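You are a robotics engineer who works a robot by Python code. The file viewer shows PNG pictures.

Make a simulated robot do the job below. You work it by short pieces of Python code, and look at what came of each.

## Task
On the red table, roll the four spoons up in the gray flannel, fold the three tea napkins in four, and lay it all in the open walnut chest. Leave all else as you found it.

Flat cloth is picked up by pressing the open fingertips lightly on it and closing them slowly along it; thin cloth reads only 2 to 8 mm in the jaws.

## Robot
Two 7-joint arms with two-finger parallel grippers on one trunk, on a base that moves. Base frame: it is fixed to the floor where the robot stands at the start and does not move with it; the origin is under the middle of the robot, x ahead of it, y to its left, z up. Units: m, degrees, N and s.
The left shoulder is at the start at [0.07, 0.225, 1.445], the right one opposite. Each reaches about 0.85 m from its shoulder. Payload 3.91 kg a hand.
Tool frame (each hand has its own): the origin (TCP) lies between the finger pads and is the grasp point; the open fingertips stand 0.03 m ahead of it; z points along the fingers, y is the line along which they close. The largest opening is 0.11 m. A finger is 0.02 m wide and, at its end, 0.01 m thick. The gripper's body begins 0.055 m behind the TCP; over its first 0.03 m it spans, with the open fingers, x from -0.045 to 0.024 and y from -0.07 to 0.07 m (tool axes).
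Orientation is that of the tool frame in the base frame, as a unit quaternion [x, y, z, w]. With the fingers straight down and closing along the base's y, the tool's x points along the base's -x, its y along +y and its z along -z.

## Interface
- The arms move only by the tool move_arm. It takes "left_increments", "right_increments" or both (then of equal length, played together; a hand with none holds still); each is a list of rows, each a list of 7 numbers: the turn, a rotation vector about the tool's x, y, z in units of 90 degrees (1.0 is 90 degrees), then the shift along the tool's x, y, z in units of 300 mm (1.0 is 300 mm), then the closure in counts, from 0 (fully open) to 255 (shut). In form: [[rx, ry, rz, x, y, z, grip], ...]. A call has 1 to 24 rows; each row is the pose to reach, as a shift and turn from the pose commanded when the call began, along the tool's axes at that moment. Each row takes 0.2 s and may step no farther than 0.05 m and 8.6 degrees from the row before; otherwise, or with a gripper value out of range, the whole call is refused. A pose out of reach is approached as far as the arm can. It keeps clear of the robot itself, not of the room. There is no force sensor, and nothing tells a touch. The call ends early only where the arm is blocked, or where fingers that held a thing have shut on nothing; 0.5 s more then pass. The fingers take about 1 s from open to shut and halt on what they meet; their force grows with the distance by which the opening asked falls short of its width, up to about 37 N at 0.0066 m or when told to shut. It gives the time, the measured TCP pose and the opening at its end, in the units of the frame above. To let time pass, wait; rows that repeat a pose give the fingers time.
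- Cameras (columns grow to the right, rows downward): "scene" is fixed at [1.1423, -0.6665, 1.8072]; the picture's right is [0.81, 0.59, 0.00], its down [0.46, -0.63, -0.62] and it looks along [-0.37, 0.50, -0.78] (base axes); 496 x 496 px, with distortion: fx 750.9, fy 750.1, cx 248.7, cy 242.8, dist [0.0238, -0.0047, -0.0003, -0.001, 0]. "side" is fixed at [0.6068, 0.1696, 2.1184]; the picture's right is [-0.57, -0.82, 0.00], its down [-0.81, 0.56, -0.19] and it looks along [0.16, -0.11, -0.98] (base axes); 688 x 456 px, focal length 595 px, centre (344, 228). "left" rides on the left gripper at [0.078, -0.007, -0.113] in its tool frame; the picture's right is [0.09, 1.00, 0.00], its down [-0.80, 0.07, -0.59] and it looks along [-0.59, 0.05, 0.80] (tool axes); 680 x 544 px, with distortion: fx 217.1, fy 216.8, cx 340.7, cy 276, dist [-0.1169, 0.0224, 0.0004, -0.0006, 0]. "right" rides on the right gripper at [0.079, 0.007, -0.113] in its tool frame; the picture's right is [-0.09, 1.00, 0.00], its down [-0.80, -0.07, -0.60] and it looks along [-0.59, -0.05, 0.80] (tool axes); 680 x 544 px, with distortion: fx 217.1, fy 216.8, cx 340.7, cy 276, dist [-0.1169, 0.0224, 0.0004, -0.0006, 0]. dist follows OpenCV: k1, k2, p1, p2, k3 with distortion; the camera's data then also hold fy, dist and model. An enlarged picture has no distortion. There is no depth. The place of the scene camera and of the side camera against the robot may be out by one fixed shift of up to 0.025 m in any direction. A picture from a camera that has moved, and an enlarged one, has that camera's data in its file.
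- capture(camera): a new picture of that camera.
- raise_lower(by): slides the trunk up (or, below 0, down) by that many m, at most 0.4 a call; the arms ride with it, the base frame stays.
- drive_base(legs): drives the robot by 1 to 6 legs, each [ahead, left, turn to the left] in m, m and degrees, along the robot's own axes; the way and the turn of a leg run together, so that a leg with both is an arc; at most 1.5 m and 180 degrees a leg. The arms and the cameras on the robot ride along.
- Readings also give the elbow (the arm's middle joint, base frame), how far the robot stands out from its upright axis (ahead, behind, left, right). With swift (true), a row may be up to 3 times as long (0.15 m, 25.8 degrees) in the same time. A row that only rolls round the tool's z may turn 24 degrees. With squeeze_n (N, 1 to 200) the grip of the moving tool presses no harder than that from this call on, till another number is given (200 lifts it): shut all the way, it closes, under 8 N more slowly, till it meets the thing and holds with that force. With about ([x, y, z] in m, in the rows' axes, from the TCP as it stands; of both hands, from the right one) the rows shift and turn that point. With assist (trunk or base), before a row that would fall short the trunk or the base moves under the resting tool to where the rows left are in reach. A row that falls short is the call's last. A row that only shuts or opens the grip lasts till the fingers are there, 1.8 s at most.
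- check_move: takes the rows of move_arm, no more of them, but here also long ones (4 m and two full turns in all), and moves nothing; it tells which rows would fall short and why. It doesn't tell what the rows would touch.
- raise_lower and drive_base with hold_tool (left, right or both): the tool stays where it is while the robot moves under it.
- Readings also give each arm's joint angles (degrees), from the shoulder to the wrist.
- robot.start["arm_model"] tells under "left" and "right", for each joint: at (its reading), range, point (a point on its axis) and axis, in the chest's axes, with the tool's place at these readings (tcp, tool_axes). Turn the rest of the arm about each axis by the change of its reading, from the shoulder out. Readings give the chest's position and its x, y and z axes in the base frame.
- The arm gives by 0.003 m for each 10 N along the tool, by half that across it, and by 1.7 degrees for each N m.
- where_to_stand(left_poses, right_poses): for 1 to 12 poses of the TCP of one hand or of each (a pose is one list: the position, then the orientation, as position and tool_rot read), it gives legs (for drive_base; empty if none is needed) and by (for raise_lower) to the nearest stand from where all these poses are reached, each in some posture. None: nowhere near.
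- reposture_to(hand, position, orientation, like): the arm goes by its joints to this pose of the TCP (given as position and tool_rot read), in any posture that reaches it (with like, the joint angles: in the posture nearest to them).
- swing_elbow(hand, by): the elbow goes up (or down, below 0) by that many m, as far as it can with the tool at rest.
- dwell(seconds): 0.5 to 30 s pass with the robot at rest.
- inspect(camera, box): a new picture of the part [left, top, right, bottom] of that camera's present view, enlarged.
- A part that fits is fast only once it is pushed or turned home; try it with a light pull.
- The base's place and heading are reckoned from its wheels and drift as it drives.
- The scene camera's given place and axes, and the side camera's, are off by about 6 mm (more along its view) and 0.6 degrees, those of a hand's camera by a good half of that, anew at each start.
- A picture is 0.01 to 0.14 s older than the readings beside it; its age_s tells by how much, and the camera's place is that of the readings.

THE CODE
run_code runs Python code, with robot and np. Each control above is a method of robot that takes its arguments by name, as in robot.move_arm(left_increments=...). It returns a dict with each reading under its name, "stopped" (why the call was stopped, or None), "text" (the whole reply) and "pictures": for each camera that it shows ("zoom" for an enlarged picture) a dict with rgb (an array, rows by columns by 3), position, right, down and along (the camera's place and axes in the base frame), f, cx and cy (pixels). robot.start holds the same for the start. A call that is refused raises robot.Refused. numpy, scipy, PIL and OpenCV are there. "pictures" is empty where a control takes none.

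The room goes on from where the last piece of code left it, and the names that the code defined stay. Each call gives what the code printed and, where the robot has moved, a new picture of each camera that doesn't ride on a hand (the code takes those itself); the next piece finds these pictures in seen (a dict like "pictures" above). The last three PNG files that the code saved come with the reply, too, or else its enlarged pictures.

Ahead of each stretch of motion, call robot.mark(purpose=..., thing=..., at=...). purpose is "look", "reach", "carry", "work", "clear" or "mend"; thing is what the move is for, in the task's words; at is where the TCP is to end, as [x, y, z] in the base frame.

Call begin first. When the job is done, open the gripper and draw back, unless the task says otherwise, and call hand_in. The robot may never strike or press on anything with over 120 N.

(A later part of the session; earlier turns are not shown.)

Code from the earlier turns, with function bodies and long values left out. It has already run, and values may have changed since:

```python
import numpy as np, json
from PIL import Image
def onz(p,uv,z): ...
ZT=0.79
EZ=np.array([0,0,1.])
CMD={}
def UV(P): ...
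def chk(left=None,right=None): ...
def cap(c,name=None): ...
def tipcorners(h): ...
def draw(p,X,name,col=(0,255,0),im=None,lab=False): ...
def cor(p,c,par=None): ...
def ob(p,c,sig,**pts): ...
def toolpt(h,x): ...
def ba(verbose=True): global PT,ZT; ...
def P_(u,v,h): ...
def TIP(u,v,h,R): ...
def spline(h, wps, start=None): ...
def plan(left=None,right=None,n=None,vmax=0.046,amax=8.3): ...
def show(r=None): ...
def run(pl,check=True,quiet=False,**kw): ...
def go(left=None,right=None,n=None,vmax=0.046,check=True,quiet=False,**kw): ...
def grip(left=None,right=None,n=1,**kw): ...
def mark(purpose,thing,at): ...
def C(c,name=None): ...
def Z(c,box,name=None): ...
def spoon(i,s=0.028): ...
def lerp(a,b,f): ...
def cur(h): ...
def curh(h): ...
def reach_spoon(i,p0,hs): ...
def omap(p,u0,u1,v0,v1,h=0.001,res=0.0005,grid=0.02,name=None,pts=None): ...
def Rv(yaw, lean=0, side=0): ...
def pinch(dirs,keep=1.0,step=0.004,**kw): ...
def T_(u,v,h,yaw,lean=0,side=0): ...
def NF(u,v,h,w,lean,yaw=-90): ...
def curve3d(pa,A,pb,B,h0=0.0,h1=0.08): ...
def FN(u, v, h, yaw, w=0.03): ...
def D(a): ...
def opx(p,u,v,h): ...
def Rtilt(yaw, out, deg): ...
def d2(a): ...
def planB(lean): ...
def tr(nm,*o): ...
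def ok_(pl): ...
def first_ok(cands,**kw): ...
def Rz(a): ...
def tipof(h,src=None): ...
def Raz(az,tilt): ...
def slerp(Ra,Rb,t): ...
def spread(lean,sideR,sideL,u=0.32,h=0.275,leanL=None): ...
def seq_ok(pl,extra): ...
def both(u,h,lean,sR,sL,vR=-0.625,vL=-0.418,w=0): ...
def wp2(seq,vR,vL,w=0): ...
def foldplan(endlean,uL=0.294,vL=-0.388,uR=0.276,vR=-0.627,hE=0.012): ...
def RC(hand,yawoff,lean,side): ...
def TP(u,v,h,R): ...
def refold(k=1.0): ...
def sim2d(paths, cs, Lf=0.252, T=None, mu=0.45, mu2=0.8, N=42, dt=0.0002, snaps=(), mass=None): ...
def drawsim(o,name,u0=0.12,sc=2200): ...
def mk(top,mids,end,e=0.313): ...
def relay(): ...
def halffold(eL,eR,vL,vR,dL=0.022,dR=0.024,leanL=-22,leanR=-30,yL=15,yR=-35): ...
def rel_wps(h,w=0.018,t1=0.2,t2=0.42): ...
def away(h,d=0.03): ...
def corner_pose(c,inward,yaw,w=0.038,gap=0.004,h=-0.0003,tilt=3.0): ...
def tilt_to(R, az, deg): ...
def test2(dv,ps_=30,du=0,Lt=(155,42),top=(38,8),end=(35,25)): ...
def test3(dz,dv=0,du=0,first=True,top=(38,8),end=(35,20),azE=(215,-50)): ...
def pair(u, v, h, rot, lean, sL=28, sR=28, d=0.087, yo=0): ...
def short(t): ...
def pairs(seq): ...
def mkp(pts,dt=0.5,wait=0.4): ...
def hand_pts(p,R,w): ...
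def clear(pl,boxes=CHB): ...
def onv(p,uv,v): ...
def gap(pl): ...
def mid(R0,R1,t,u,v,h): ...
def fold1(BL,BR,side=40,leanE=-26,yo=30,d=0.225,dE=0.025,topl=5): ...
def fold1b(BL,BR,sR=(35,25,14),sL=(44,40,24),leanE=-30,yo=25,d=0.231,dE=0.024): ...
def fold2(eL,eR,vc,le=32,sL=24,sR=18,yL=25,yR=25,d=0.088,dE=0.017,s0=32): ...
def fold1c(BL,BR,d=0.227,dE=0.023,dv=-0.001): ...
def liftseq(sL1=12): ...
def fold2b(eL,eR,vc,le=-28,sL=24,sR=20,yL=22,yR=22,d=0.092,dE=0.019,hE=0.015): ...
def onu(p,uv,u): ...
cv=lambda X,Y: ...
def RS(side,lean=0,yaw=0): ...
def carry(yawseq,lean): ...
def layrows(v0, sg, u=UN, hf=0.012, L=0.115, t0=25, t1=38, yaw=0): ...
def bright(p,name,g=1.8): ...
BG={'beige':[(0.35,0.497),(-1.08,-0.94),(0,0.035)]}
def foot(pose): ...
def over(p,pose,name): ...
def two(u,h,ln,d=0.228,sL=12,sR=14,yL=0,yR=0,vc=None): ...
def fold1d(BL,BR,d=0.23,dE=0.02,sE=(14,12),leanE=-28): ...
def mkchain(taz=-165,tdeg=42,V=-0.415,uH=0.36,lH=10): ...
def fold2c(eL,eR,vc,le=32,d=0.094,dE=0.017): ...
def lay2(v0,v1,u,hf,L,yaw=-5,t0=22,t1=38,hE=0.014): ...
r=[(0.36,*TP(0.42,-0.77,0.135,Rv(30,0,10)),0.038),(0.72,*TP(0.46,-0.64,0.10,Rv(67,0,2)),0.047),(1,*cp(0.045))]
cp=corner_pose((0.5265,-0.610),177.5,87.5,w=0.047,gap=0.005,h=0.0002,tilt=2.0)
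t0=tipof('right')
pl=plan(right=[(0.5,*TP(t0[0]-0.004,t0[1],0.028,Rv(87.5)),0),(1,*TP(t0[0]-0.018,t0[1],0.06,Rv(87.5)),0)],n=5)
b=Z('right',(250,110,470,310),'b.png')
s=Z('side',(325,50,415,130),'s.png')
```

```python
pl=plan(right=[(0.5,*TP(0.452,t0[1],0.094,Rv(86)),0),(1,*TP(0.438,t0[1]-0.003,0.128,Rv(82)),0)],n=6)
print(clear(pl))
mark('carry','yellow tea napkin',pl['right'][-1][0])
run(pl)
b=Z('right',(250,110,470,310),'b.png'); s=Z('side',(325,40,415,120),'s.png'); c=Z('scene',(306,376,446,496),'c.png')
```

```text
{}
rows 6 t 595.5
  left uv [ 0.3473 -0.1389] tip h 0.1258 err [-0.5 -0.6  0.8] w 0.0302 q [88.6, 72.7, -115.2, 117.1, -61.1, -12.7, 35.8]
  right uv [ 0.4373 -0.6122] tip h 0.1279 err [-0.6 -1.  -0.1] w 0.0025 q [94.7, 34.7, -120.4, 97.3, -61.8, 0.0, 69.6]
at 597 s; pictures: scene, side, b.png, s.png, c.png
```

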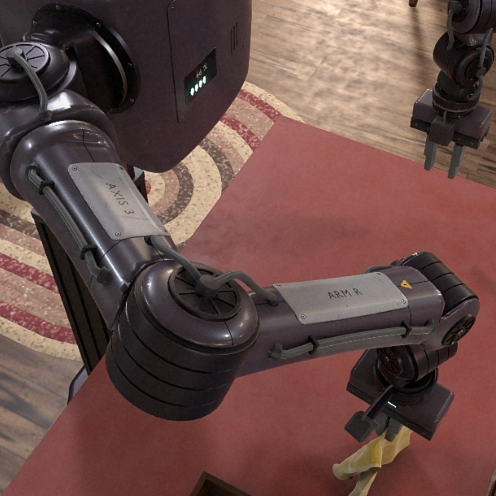

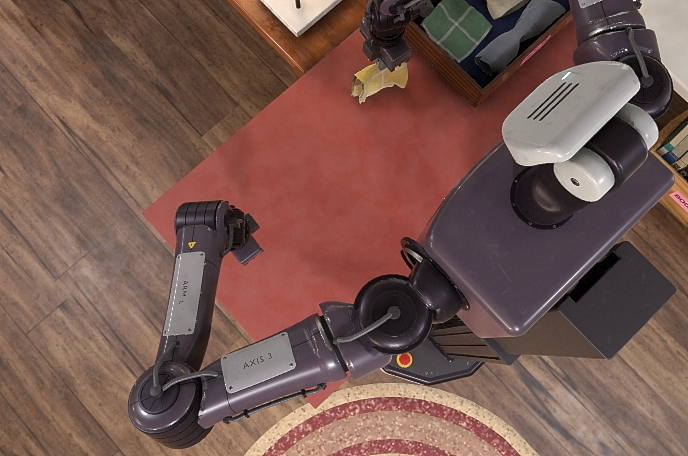

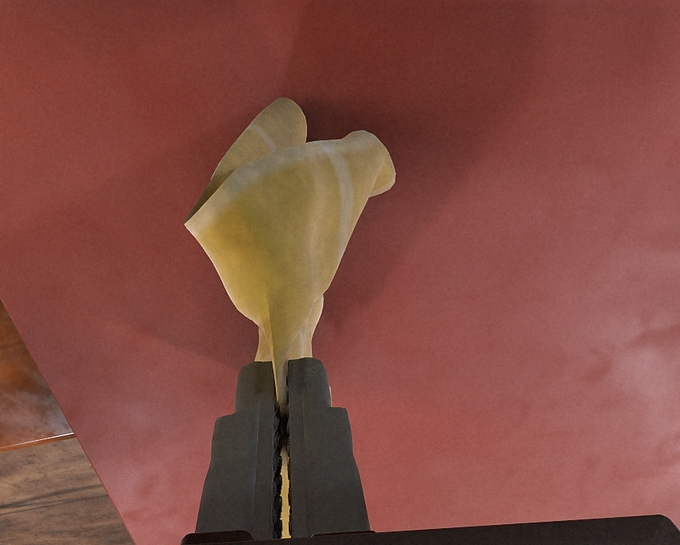

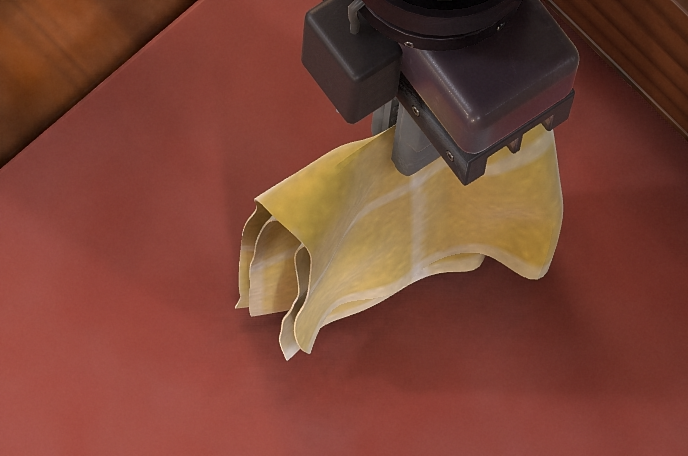

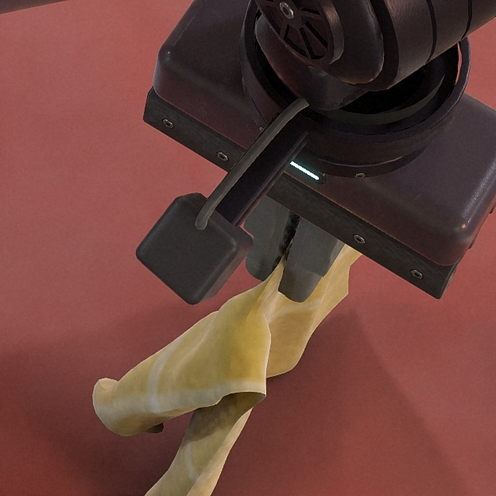

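```python
tr('top right low',(b,(388,180)),(c,(100,385)))
tr('spine right',(b,(185,224)),(c,(266,393)))
for px in ((286,360),(236,308),(252,315),(310,353)): print(px,[UV(onz(s,px,ZT+h)).round(3)[:2] for h in (0.01,0.03)])
print([UV(onz(b,(285,97),ZT+h)).round(3)[:2] for h in (0.005,0.02)])
UY=0.429
r=[(0.24,*TP(0.428,-0.635,0.195,Rv(62)),0),(0.5,*TP(0.422,-0.72,0.232,Rv(28,0,8)),0),(0.76,*TP(UY,-0.805,0.225,Rv(0,0,18)),0),(1,*TP(UY,-0.80,0.158,Rv(-2,0,22)),0)]
pl=plan(right=r,n=18)
lr=lay2(-0.797,-0.925,UY,0.02,0.116,yaw=-2,t1=34,hE=0.016)
print(len(pl['right']),clear(pl),clear(lr),clear(lr,BG),seq_ok(pl,lr))
print([ (round(float(UV(p+0.03*R[:,2])[1]),3),round(float((p+0.03*R[:,2])[2]-ZT),3)) for p,R,w in pl['right']])
```

```text
top right low [ 0.3879 -0.6436  0.0335] [0.0004, 0.0004]
spine right [ 0.4478 -0.6664  0.1467] [0.0002, 0.0002]
(286, 360) [array([ 0.438, -0.554]), array([ 0.432, -0.548])]
(236, 308) [array([ 0.469, -0.554]), array([ 0.463, -0.548])]
(252, 315) [array([ 0.462, -0.557]), array([ 0.456, -0.551])]
(310, 353) [array([ 0.433, -0.563]), array([ 0.428, -0.557])]
[array([ 0.423, -0.679]), array([ 0.423, -0.679])]
18 {} {('right', 'lid0'): (0.0431, 6), ('right', 'far wall'): (0.0355, 6), ('right', 'lid1'): (0.0486, 6)} {('right', 'beige'): (0.0064, 6)} every row is in reach
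[(-0.613, 0.141), (-0.618, 0.158), (-0.624, 0.176), (-0.632, 0.191), (-0.643, 0.202), (-0.659, 0.213), (-0.679, 0.223), (-0.7, 0.229), (-0.72, 0.232), (-0.741, 0.232), (-0.765, 0.231), (-0.787, 0.229), (-0.802, 0.227), (-0.805, 0.223), (-0.804, 0.21), (-0.802, 0.19), (-0.801, 0.17), (-0.8, 0.158)]
at 598 s; pictures: scene, side
```

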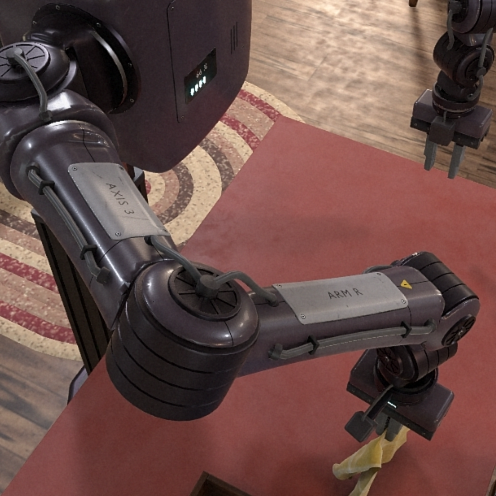

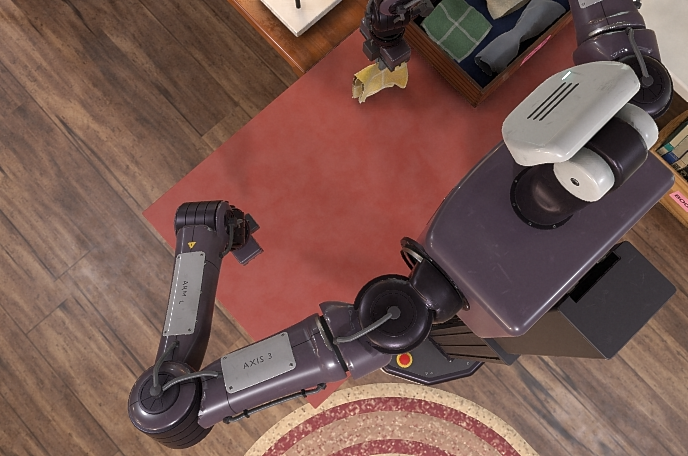

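```python
r=[(0.24,*TP(0.428,-0.635,0.195,Rv(62)),0),(0.5,*TP(0.422,-0.73,0.233,Rv(28,0,8)),0),(0.76,*TP(UY,-0.826,0.226,Rv(0,0,18)),0),(1,*TP(UY,-0.82,0.158,Rv(-2,0,22)),0)]
pl=plan(right=r,n=18);print(clear(pl))
mark('carry','yellow tea napkin',pl['right'][-1][0])
run(pl)
b=C('right');bright(b,'b.png',1.3); z=Z('right',(220,90,480,320),'z.png');bright(z,'z.png',1.3); s=Z('side',(390,0,520,110),'s.png');bright(s,'s.png',1.3)
```

```text
{}
rows 18 t 602.4
  left uv [ 0.3473 -0.1399] tip h 0.1261 err [-0.4 -1.6  1.1] w 0.0302 q [88.5, 72.6, -115.2, 117.0, -61.0, -12.7, 35.7]
  right uv [ 0.4284 -0.8316] tip h 0.1580 err [-0.5 -0.4  0. ] w 0.0025 q [91.7, 70.6, -113.5, 85.0, -62.2, 23.3, 107.9]
at 603 s; pictures: scene, side, b.png, z.png, s.png
```

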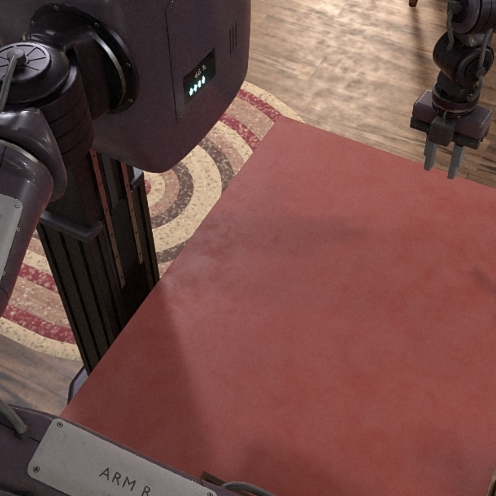

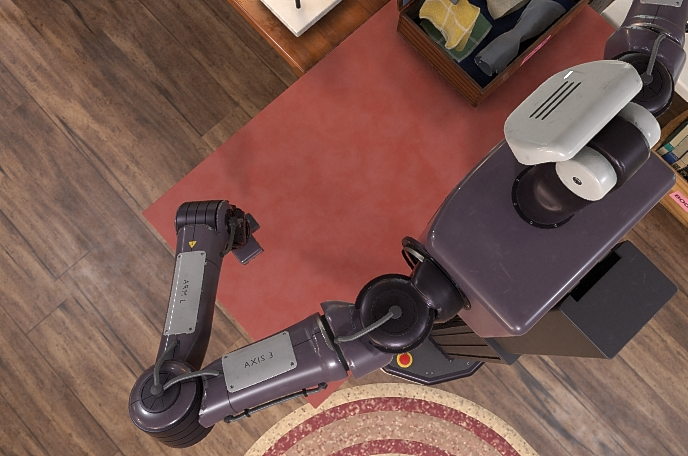

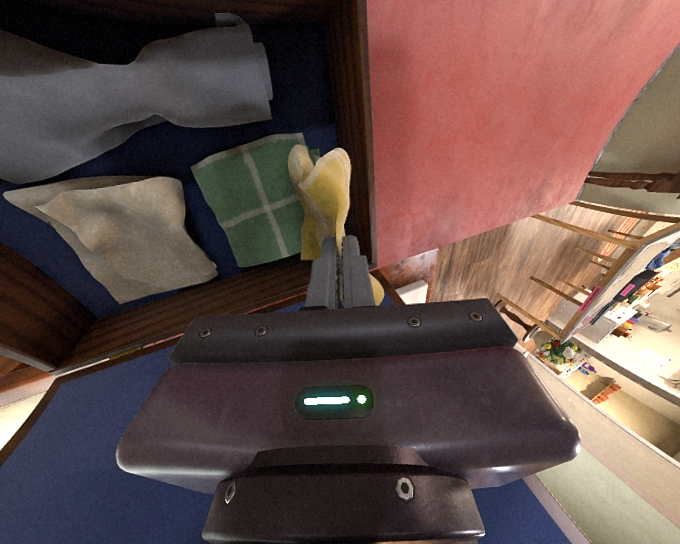

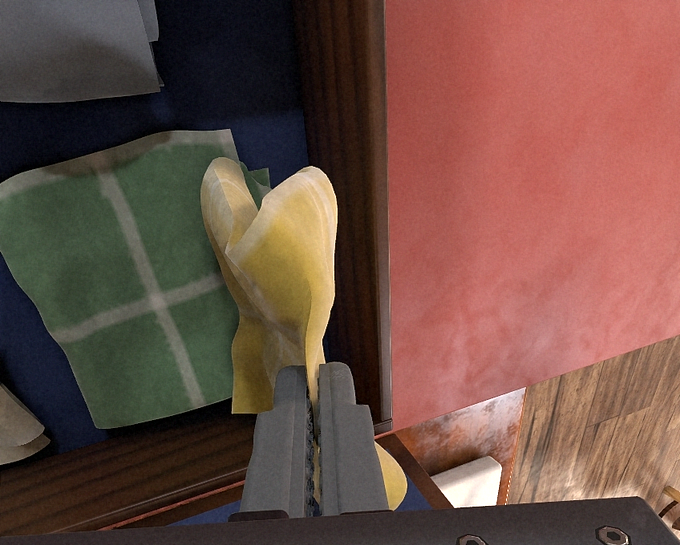

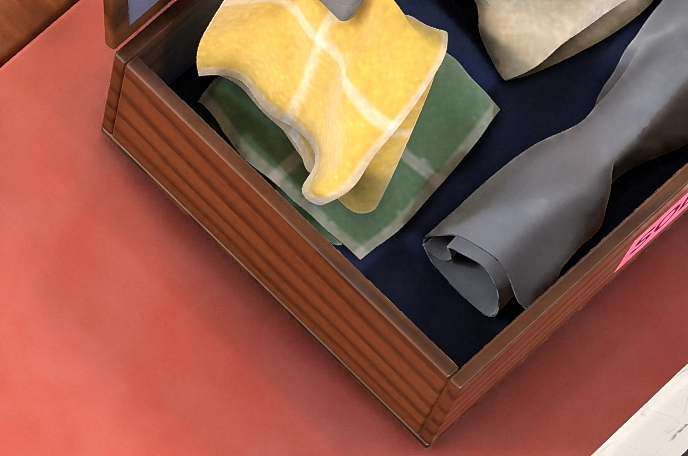

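```python
tr('bottom near',(z,(220,158)),(s,(362,212)))
tr('top near',(z,(314,167)),(s,(320,204)))
tr('spine near',(z,(226,252)),(s,(447,33)))
for h in (0.04,0.05,0.06): print(h,UV(onz(z,(232,413),ZT+h)).round(3),UV(onz(s,(198,74),ZT+h+0.02)).round(3))
```

```text
bottom near [ 0.3655 -0.8106  0.0298] [0.0027, 0.0027]
top near [ 0.374  -0.7766  0.0691] [0.004, 0.004]
spine near [ 0.3766 -0.8423  0.168 ] [0.0, 0.0]
0.04 [ 0.497 -0.839  0.84 ] [ 0.483 -0.786  0.86 ]
0.05 [ 0.491 -0.84   0.85 ] [ 0.48  -0.781  0.87 ]
0.06 [ 0.485 -0.841  0.86 ] [ 0.477 -0.776  0.88 ]
at 603 s; pictures: none, as the robot has not moved
```

```python
lr=lay2(-0.812,-0.93,UY,0.02,0.118,yaw=0,t1=34,hE=0.017)
print(ok_(lr),clear(lr),clear(lr,BG))
mark('carry','yellow tea napkin',lr['right'][-1][0])
run(lr)
z=Z('right',(230,60,530,320),'z.png'); bright(z,'z.png',1.3); s=Z('side',(390,0,520,110),'s.png');bright(s,'s.png',1.3)
```

```text
OK {('right', 'lid0'): (0.044, 6), ('right', 'far wall'): (0.034, 5), ('right', 'lid1'): (0.049, 6)} {('right', 'beige'): (0.0017, 6)}
rows 7 t 605.1
  left uv [ 0.3474 -0.1401] tip h 0.1262 err [-0.3 -1.8  1.2] w 0.0302 q [88.6, 72.7, -115.1, 117.1, -61.2, -12.7, 35.8]
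  right uv [ 0.4284 -0.948 ] tip h 0.0371 err [-0.4 -1.3  0.1] w 0.0025 q [65.2, 47.7, -126.9, 27.5, -37.4, 69.2, 95.0]
at 605 s; pictures: scene, side, z.png, s.png
```

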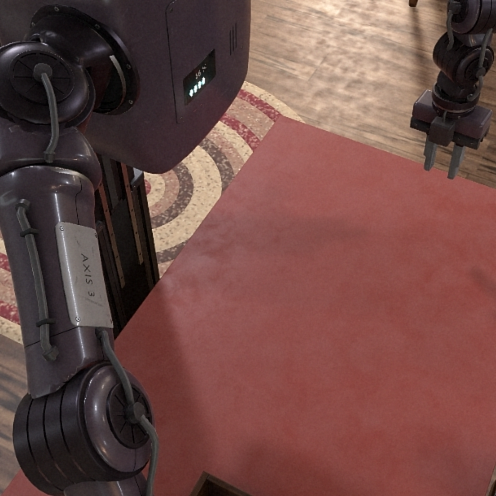

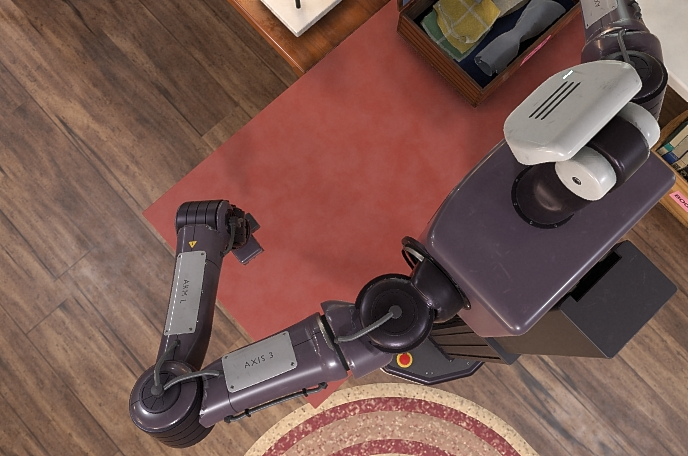

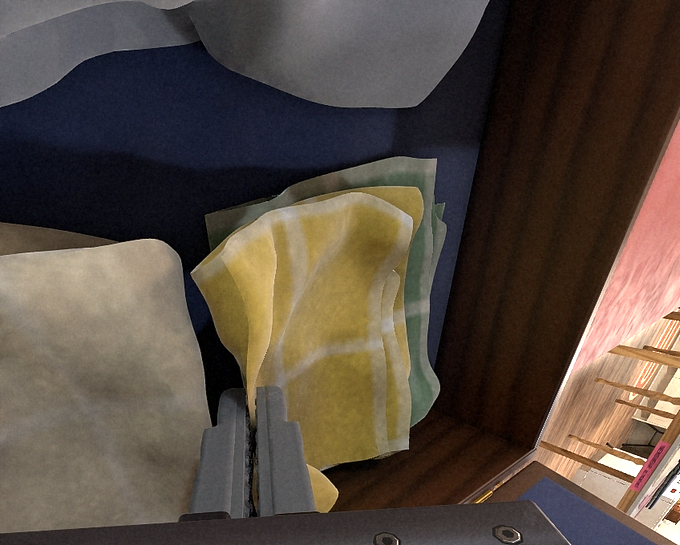

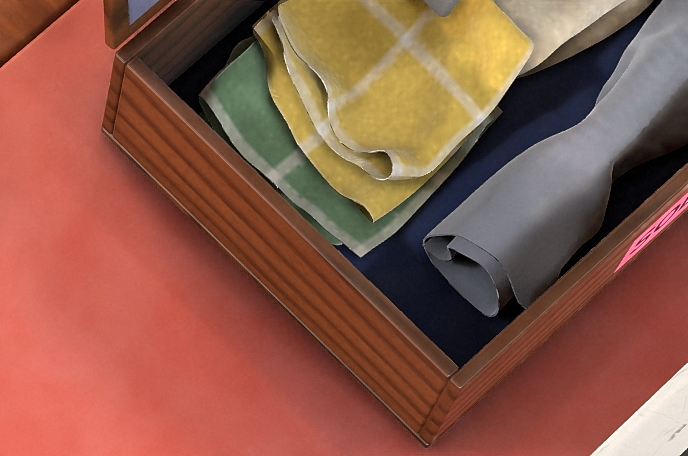

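```python
p,R=CMD['right']
pa,_=away('right',0.03)
r=[(0.25,p+EZ*0.003,R,0.019),(0.4,p+EZ*0.004-R[:,2]*0.002,R,0.02),(0.68,pa+EZ*0.008,R,0.022),(1,*TP(0.42,-0.935,0.135,Rv(3,0,18)),0.03)]
pl=plan(right=r,n=10)
print(len(pl['right']),ok_(pl),clear(pl),clear(pl,BG))
mark('clear','yellow tea napkin',pl['right'][-1][0])
run(pl)
b=C('right');bright(b,'b.png',1.3);z=Z('right',(240,110,470,310),'z.png'); bright(z,'z.png',1.3); s=Z('side',(390,0,520,110),'s.png');bright(s,'s.png',1.3)
```

```text
10 OK {('right', 'far wall'): (0.034, 0), ('right', 'lid0'): (0.044, 5), ('right', 'lid1'): (0.0491, 0)} {('right', 'beige'): (0.0, 0)}
rows 10 t 609.2
  left uv [ 0.3472 -0.1402] tip h 0.1263 err [-0.4 -1.9  1.3] w 0.0302 q [88.6, 72.7, -115.1, 117.1, -61.2, -12.7, 35.8]
  right uv [ 0.4192 -0.9448] tip h 0.1338 err [-0.7 -0.6 -1.2] w 0.031 q [94.6, 68.6, -125.3, 67.1, -60.8, 31.0, 88.5]
at 609 s; pictures: scene, side, b.png, z.png, s.png
```

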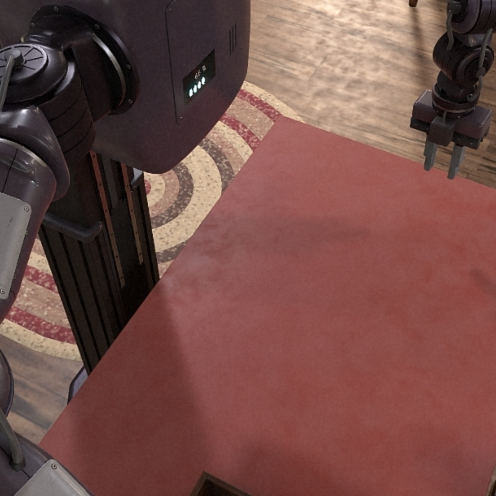

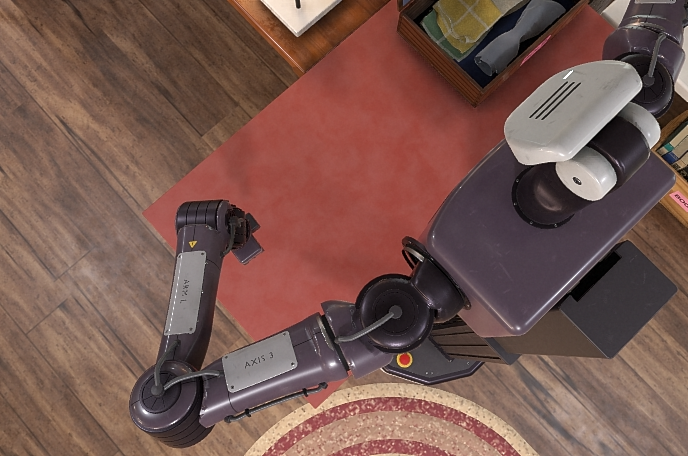

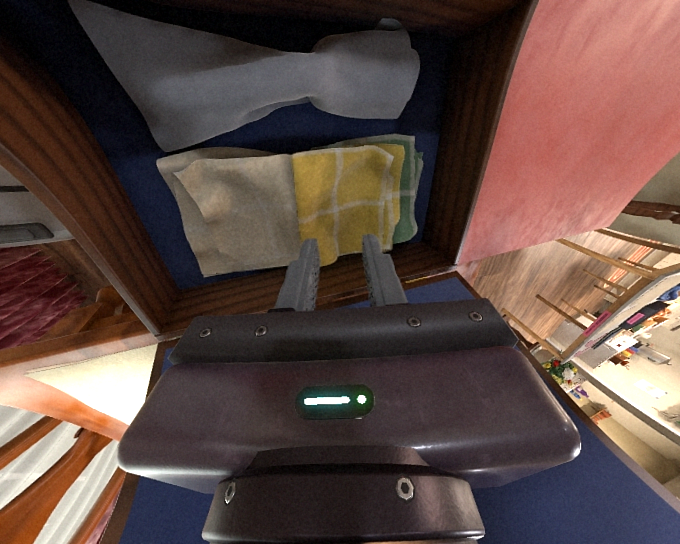

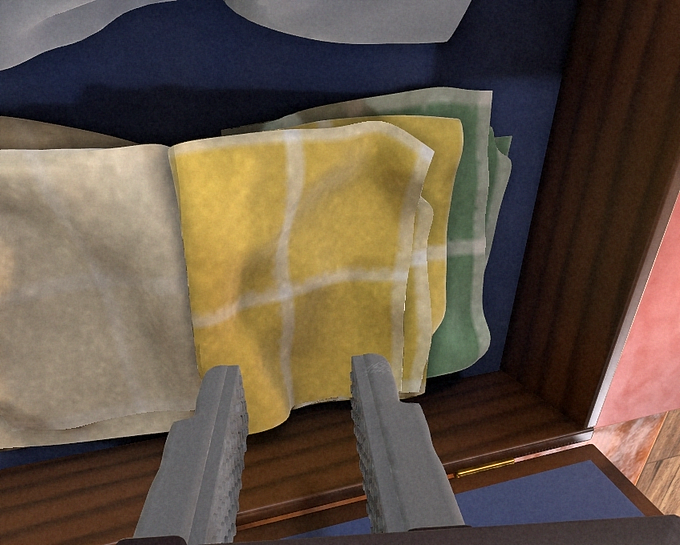

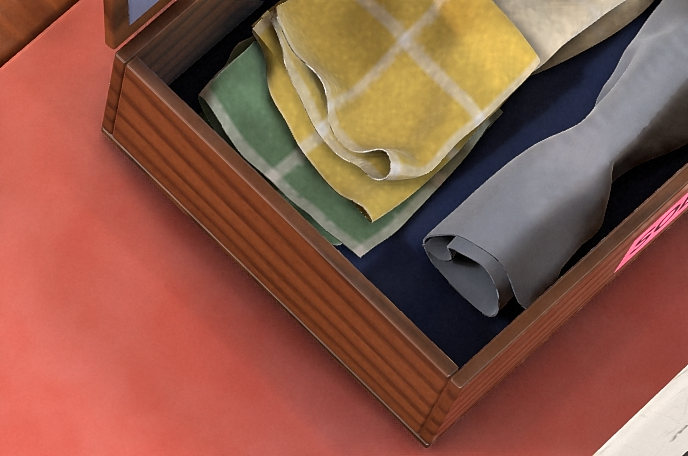

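```python
tr('Y spine near',(z,(171,147)),(s,(541,63)))
tr('Y bottom near-left',(z,(463,120)),(s,(372,222)))
tr('Y top near-left',(z,(434,152)),(s,(385,152)))
tr('Y centre',(z,(285,288)),(s,(403,40)))
tr('G near-left',(z,(492,91)),(s,(360,257)))
zb=Z('right',(140,120,330,300),'zb.png');bright(zb,'zb.png',1.5)
zr=Z('right',(60,0,440,170),'zr.png');bright(zr,'zr.png',1.7)
im=omap(b,0.24,0.52,-1.13,-0.74,h=0.025,res=0.0005);Image.fromarray(np.clip(im*1.4,0,255).astype(np.uint8)).save('o.png')
```

```text
Y spine near [ 0.3641 -0.9511  0.031 ] [0.0005, 0.0005]
Y bottom near-left [ 0.3633 -0.8155  0.0186] [0.0007, 0.0007]
Y top near-left [ 0.3779 -0.8403  0.0401] [0.005, 0.005]
Y centre [ 0.4286 -0.9062  0.0247] [0.0011, 0.0011]
G near-left [ 0.3535 -0.7981  0.0126] [0.0003, 0.0003]
at 609 s; pictures: zb.png, zr.png, o.png
```

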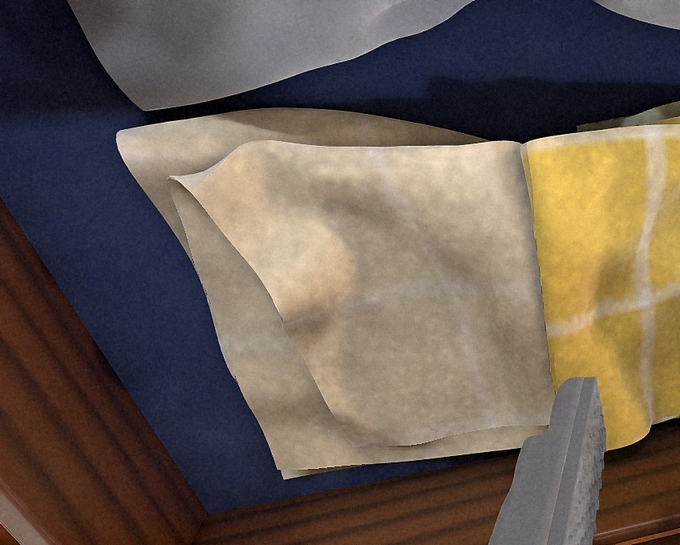

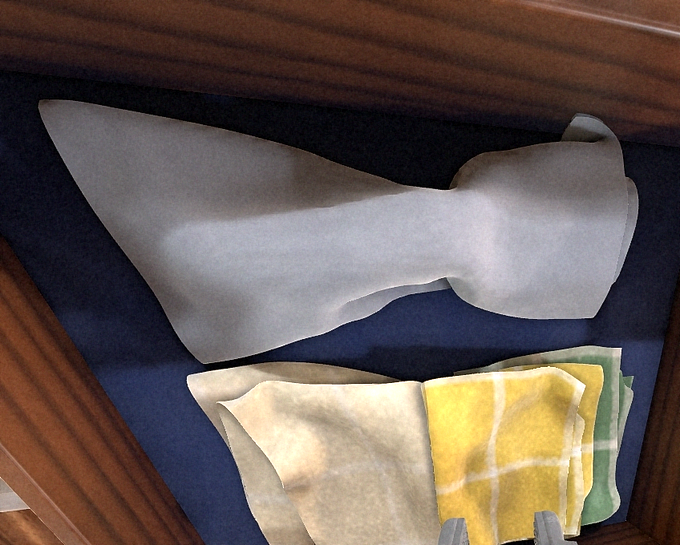

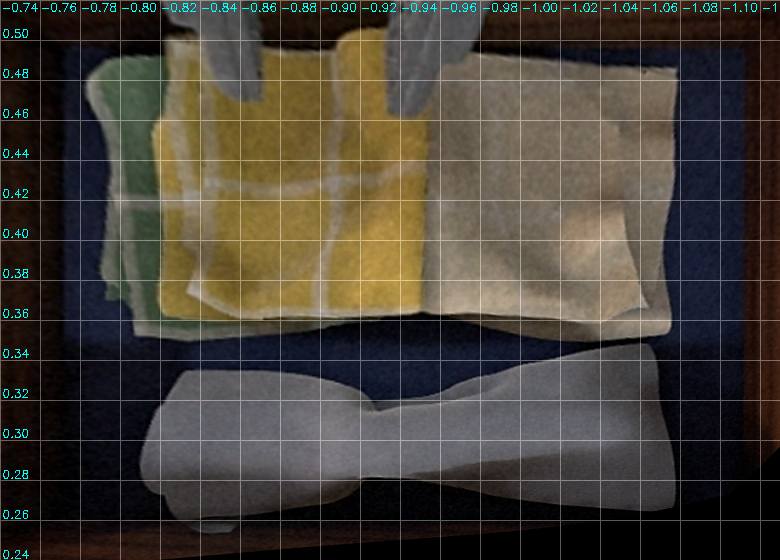

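```python
z1=Z('right',(170,205,270,290),'z1.png');bright(z1,'z1.png',1.7)
z2=Z('right',(150,140,250,225),'z2.png');bright(z2,'z2.png',1.6)
z3=Z('right',(340,130,440,275),'z3.png');bright(z3,'z3.png',1.4)
print(UV(b['position'])-[0,0,ZT])
```

```text
[ 0.34   -0.9767  0.271 ]
at 609 s; pictures: z1.png, z2.png, z3.png
```

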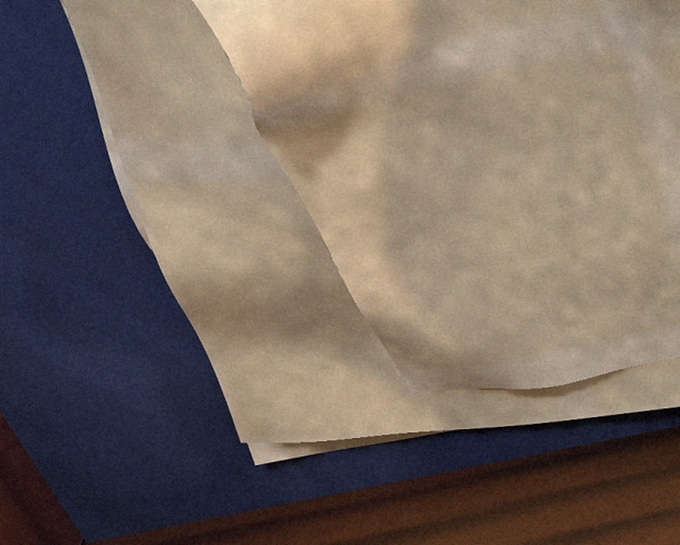

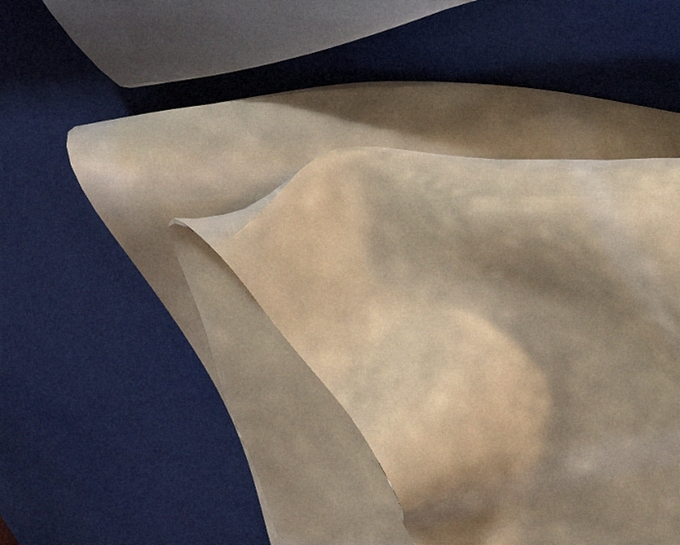

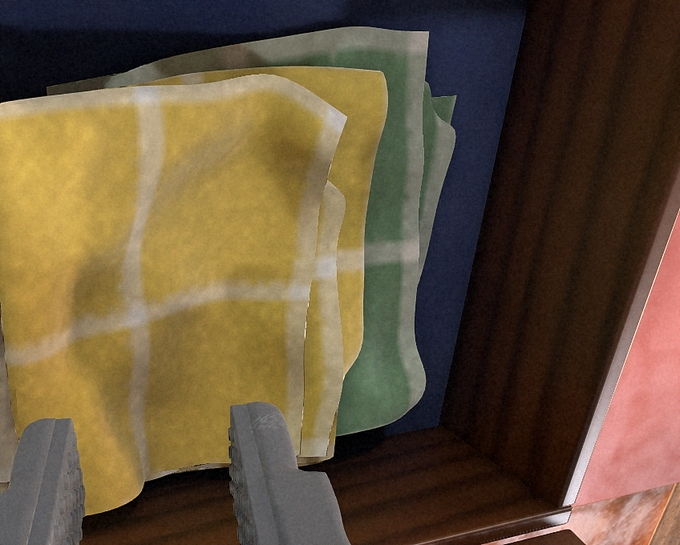

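```python
A_=UV(onz(z1,(408,393),ZT+0.016));B_=UV(onz(z1,(241,443),ZT+0.014));C_=UV(onz(z1,(255,465),ZT+0.011))
print(A_,B_,C_,np.linalg.norm((A_-B_)[:2]),np.linalg.norm((A_-C_)[:2]))
print('near ends',UV(onz(z2,(169,221),ZT+0.025)),UV(onz(z2,(68,131),ZT+0.016)))
for px,h in (((302,458),0.028),((334,458),0.025)): print('Y far',UV(onz(z3,px,ZT+h)))
for u,v,h,ln,sd in((0.445,-1.02,0.014,0,0),(0.47,-1.05,0.014,0,0),(0.47,-1.05,0.014,12,-12),(0.445,-1.02,0.014,12,-12)):
    pl={'right':[(*TP(u,v,0.1,Rv(-10,ln,sd)),0.0),(*TP(u,v,h,Rv(-10,ln,sd)),0.0)]};print(u,v,ln,sd,short(chk(**pl))[:120],clear(pl))
```

```text
[ 0.4822 -1.0491  0.8159] [ 0.4877 -1.0829  0.8139] [ 0.4952 -1.0837  0.8109] 0.03426798377784288 0.03704589256793016
near ends [ 0.367  -1.066   0.8249] [ 0.3545 -1.0768  0.8159]
Y far [ 0.4982 -0.8386  0.8279]
Y far [ 0.5034 -0.8214  0.8249]
0.445 -1.02 0 0 every row is in reach {('right', 'lid1'): (0.0235, 1), ('right', 'lid2'): (0.0305, 0), ('right', 'lid3'): (0.0375, 0), ('right', 'lid4'): (0.0459, 0), ('right', 'right wall'): (0.0325, 1), ('right', 'far wall'): (0.0173, 1), ('right', 'lid0'): (0.0165, 1)}
0.47 -1.05 0 0 every row is in reach {('right', 'far wall'): (0.016, 1), ('right', 'lid0'): (0.0, 1), ('right', 'lid1'): (0.0, 1), ('right', 'lid2'): (0.0055, 0), ('right', 'lid3'): (0.0125, 0), ('right', 'lid4'): (0.0209, 0), ('right', 'lid5'): (0.0367, 0), ('right', 'lid6'): (0.0437, 0), ('right', 'right wall'): (0.016, 1)}
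0.47 -1.05 12 -12 every row is in reach {('right', 'far wall'): (0.0116, 1), ('right', 'lid0'): (0.0074, 1), ('right', 'lid1'): (0.0195, 1), ('right', 'lid2'): (0.0214, 0), ('right', 'lid3'): (0.032, 0), ('right', 'lid4'): (0.0484, 0), ('right', 'right wall'): (0.0344, 1)}
0.445 -1.02 12 -12 every row is in reach {('right', 'lid1'): (0.0439, 1), ('right', 'lid2'): (0.0464, 0), ('right', 'far wall'): (0.0252, 1), ('right', 'lid0'): (0.0324, 1)}
at 609 s; pictures: scene, side
```

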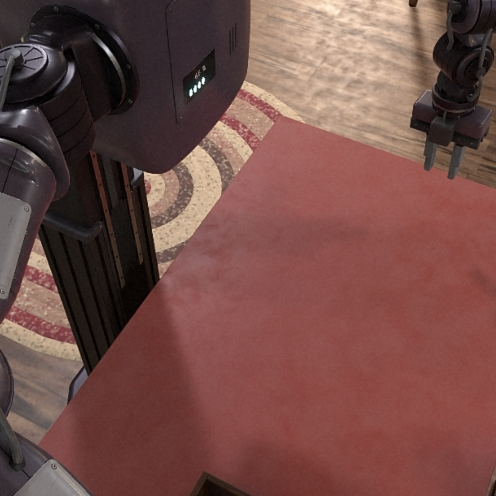

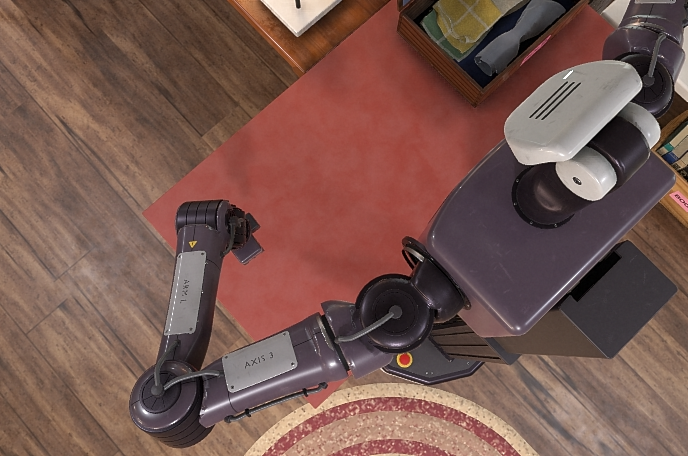

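```python
RSM=Rv(0,5,-3)
r=[(0.55,*TP(0.445,-1.005,0.075,Rv(0,4,3)),0.004),(0.85,*TP(0.454,-1.021,0.028,RSM),0.0),(1,*TP(0.455,-1.022,0.014,RSM),0.0)]
pl=plan(right=r,n=9)
st={'right':[(*TP(0.4565,-1.033,0.0135,RSM),0.0),(*TP(0.458,-1.044,0.0135,RSM),0.0)]}
print(len(pl['right']),clear(pl),clear(st),seq_ok(pl,st))
```

```text
9 {('right', 'lid1'): (0.0338, 7), ('right', 'lid2'): (0.0432, 8), ('right', 'far wall'): (0.022, 8), ('right', 'lid0'): (0.0253, 8), ('right', 'right wall'): (0.0413, 8)} {('right', 'right wall'): (0.0228, 1), ('right', 'far wall'): (0.0196, 1), ('right', 'lid0'): (0.0223, 1), ('right', 'lid1'): (0.031, 1), ('right', 'lid2'): (0.0402, 1)} every row is in reach
at 609 s; pictures: scene, side
```

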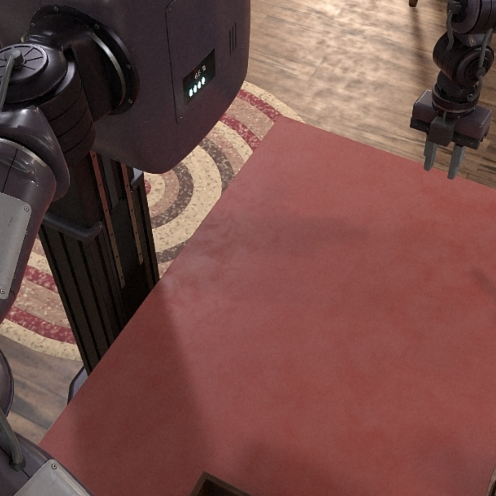

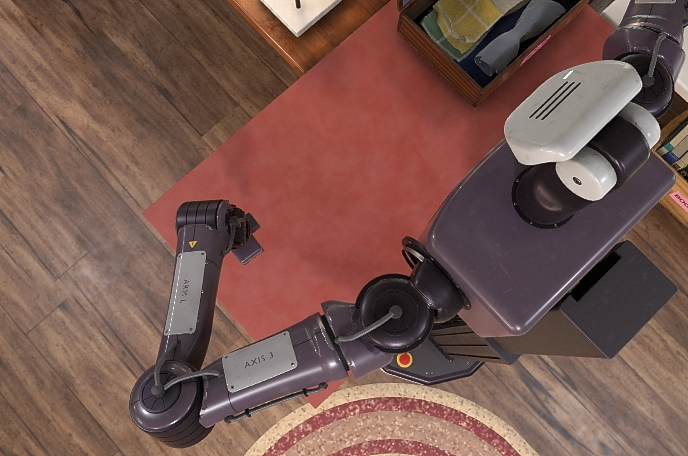

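```python
pl={'right':[(p,R,0.0) for p,R,w in pl['right']]}
mark('work','beige tea napkin',pl['right'][-1][0])
run(pl)
z1=Z('right',(240,110,470,310),'z1.png');bright(z1,'z1.png',1.6)
```

```text
rows 9 t 611.9
  left uv [ 0.3474 -0.1401] tip h 0.1262 err [-0.3 -1.8  1.2] w 0.0302 q [88.7, 72.8, -115.1, 117.2, -61.4, -12.6, 35.8]
  right uv [ 0.452  -1.0215] tip h 0.0143 err [-0.2 -1.1  0.3] w 0.0 q [71.4, 54.7, -120.3, 45.1, -42.1, 18.4, 93.7]
at 612 s; pictures: scene, side, z1.png
```

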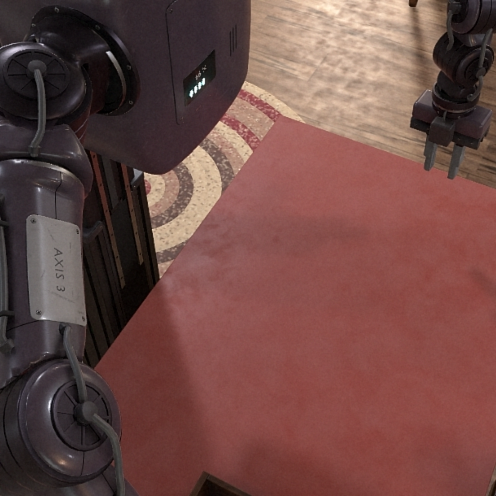

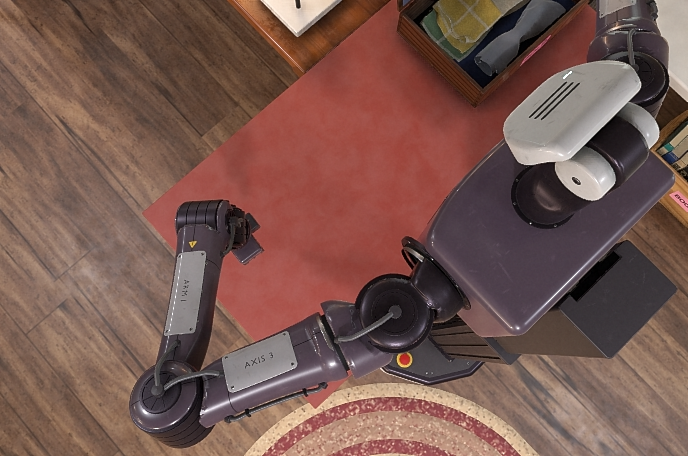

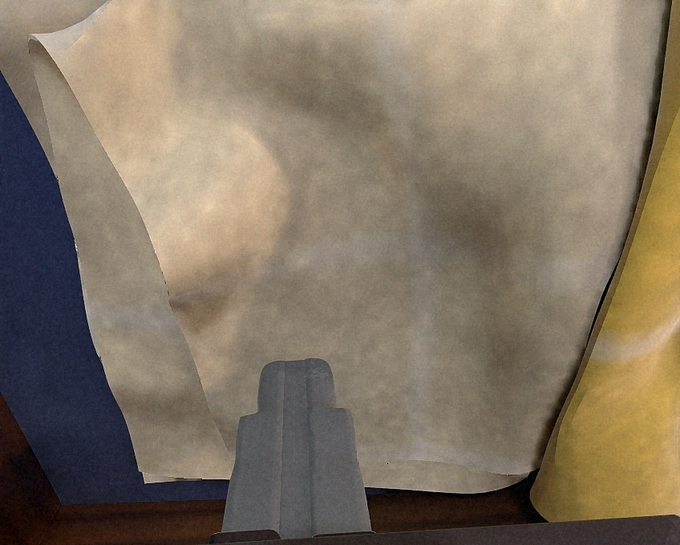

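```python
run({'right':[(*TP(0.455,-1.0225,0.011,RSM),0.0)]})
z2=Z('right',(240,110,470,310),'z2.png');bright(z2,'z2.png',1.6)
print(UV(onz(z1,(146,484),ZT+0.011)), 'two-view corner:'); _=tr('C',(z1,(146,484)),(zb,(284,479)))
```

```text
rows 1 t 612.4
  left uv [ 0.3474 -0.1401] tip h 0.1262 err [-0.3 -1.8  1.2] w 0.0302 q [88.7, 72.8, -115.1, 117.2, -61.4, -12.6, 35.8]
  right uv [ 0.4518 -1.0219] tip h 0.0113 err [-0.5 -1.   0.3] w 0.0 q [70.8, 54.2, -120.2, 44.3, -41.8, 18.8, 93.7]
[ 0.4963 -1.0829  0.8109] two-view corner:
C [ 0.4935 -1.0818  0.014 ] [0.0005, 0.0005]
at 612 s; pictures: scene, side, z2.png
```

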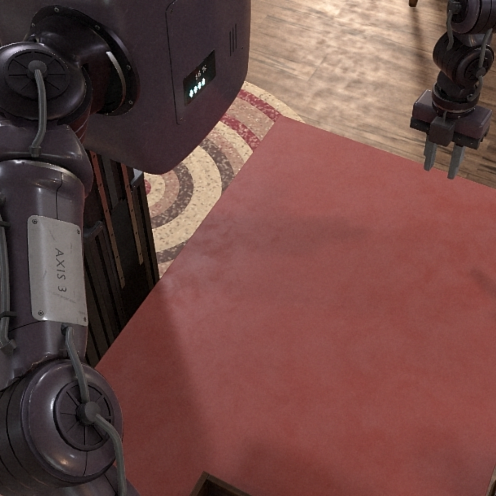

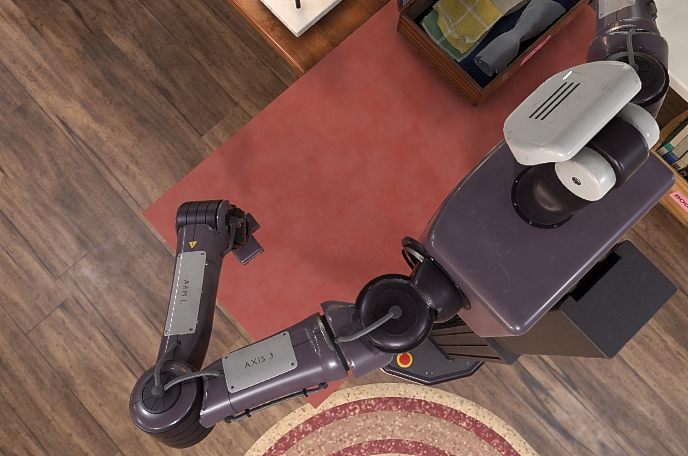

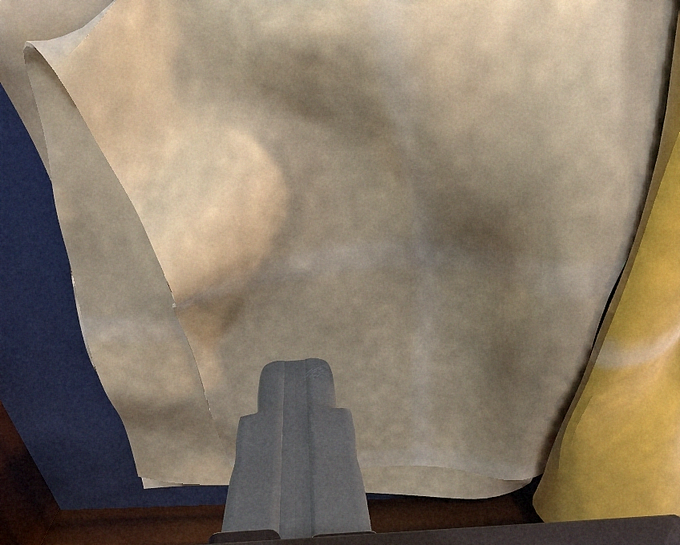

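```python
rows=[(*TP(0.455,-1.023,0.0088,RSM),0.0)]+[(*TP(0.455+0.003*f,-1.023-0.023*f,0.0088,RSM),0.0) for f in (0.2,0.5,0.8,1.0)]
mark('work','beige tea napkin',rows[-1][0])
run({'right':rows})
z2=Z('right',(240,90,490,310),'z2.png');bright(z2,'z2.png',1.6)
```

```text
rows 5 t 613.6
  left uv [ 0.3472 -0.1395] tip h 0.1260 err [-0.5 -1.2  1. ] w 0.0302 q [88.7, 72.7, -115.1, 117.2, -61.4, -12.6, 35.8]
  right uv [ 0.4558 -1.0443] tip h 0.0109 err [0.4 0.2 2.1] w 0.0 q [68.0, 50.1, -121.3, 33.5, -41.0, 25.7, 91.7]
at 614 s; pictures: scene, side, z2.png
```

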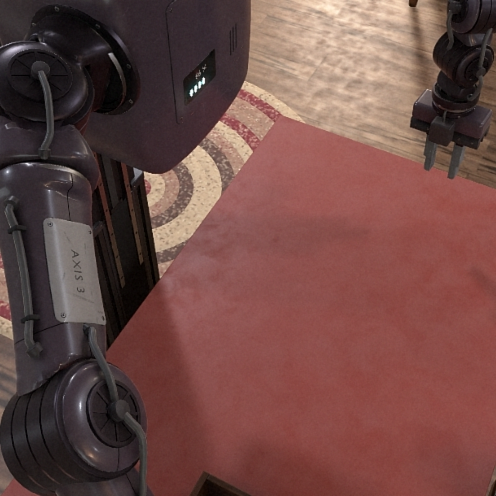

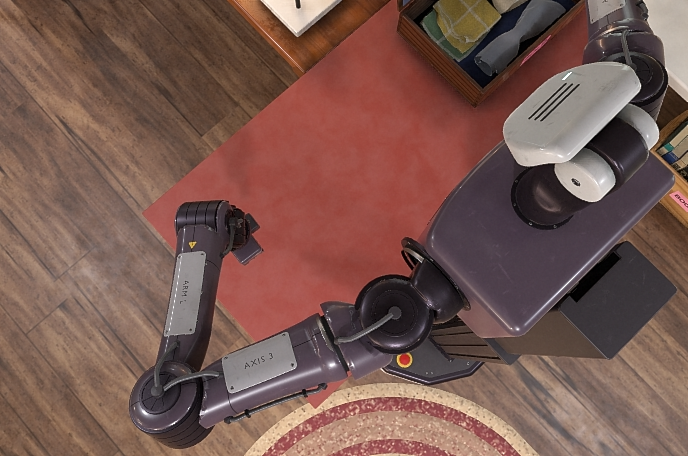

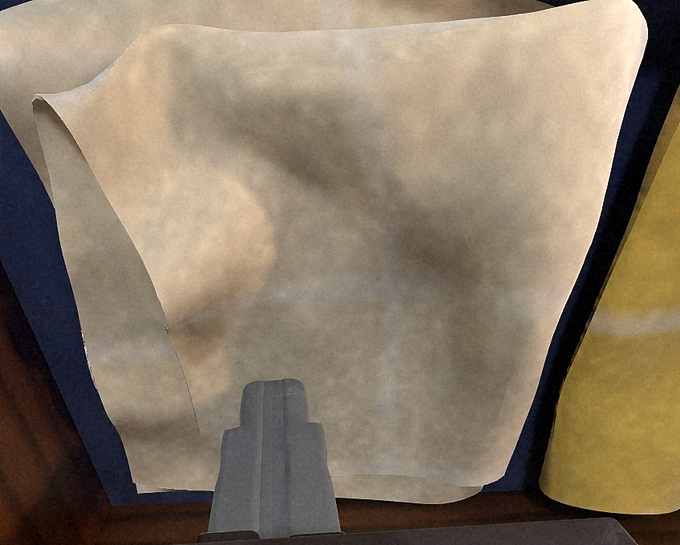

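```python
r=[(0.3,*TP(0.456,-1.044,0.045,RSM),0.0),(0.65,*TP(0.44,-1.015,0.11,Rv(0,3,3)),0.015),(1,*TP(0.42,-0.96,0.16,Rv(2,0,8)),0.04)]
pl=plan(right=r,n=8);print(len(pl['right']),clear(pl))
mark('clear','beige tea napkin',pl['right'][-1][0])
run(pl)
b=C('right');z=Z('right',(140,20,490,300),'z.png'); bright(z,'z.png',1.5)
im=omap(z,0.24,0.52,-1.14,-0.74,h=0.02,res=0.0005);Image.fromarray(np.clip(im*1.4,0,255).astype(np.uint8)).save('o.png')
s=Z('side',(390,0,600,120),'s.png');bright(s,'s.png',1.3)
```

```text
8 {('right', 'right wall'): (0.0269, 0), ('right', 'far wall'): (0.0252, 0), ('right', 'lid0'): (0.0227, 0), ('right', 'lid1'): (0.0307, 1), ('right', 'lid2'): (0.0406, 0), ('right', 'lid3'): (0.0495, 1)}
rows 8 t 616.1
  left uv [ 0.3472 -0.1402] tip h 0.1263 err [-0.4 -1.9  1.3] w 0.0302 q [88.6, 72.7, -115.1, 117.1, -61.3, -12.7, 35.8]
  right uv [ 0.4189 -0.965 ] tip h 0.1602 err [-0.9 -0.9  0.1] w 0.0403 q [97.1, 71.5, -119.3, 71.3, -69.0, 17.2, 88.7]
at 616 s; pictures: scene, side, z.png, o.png, s.png
```

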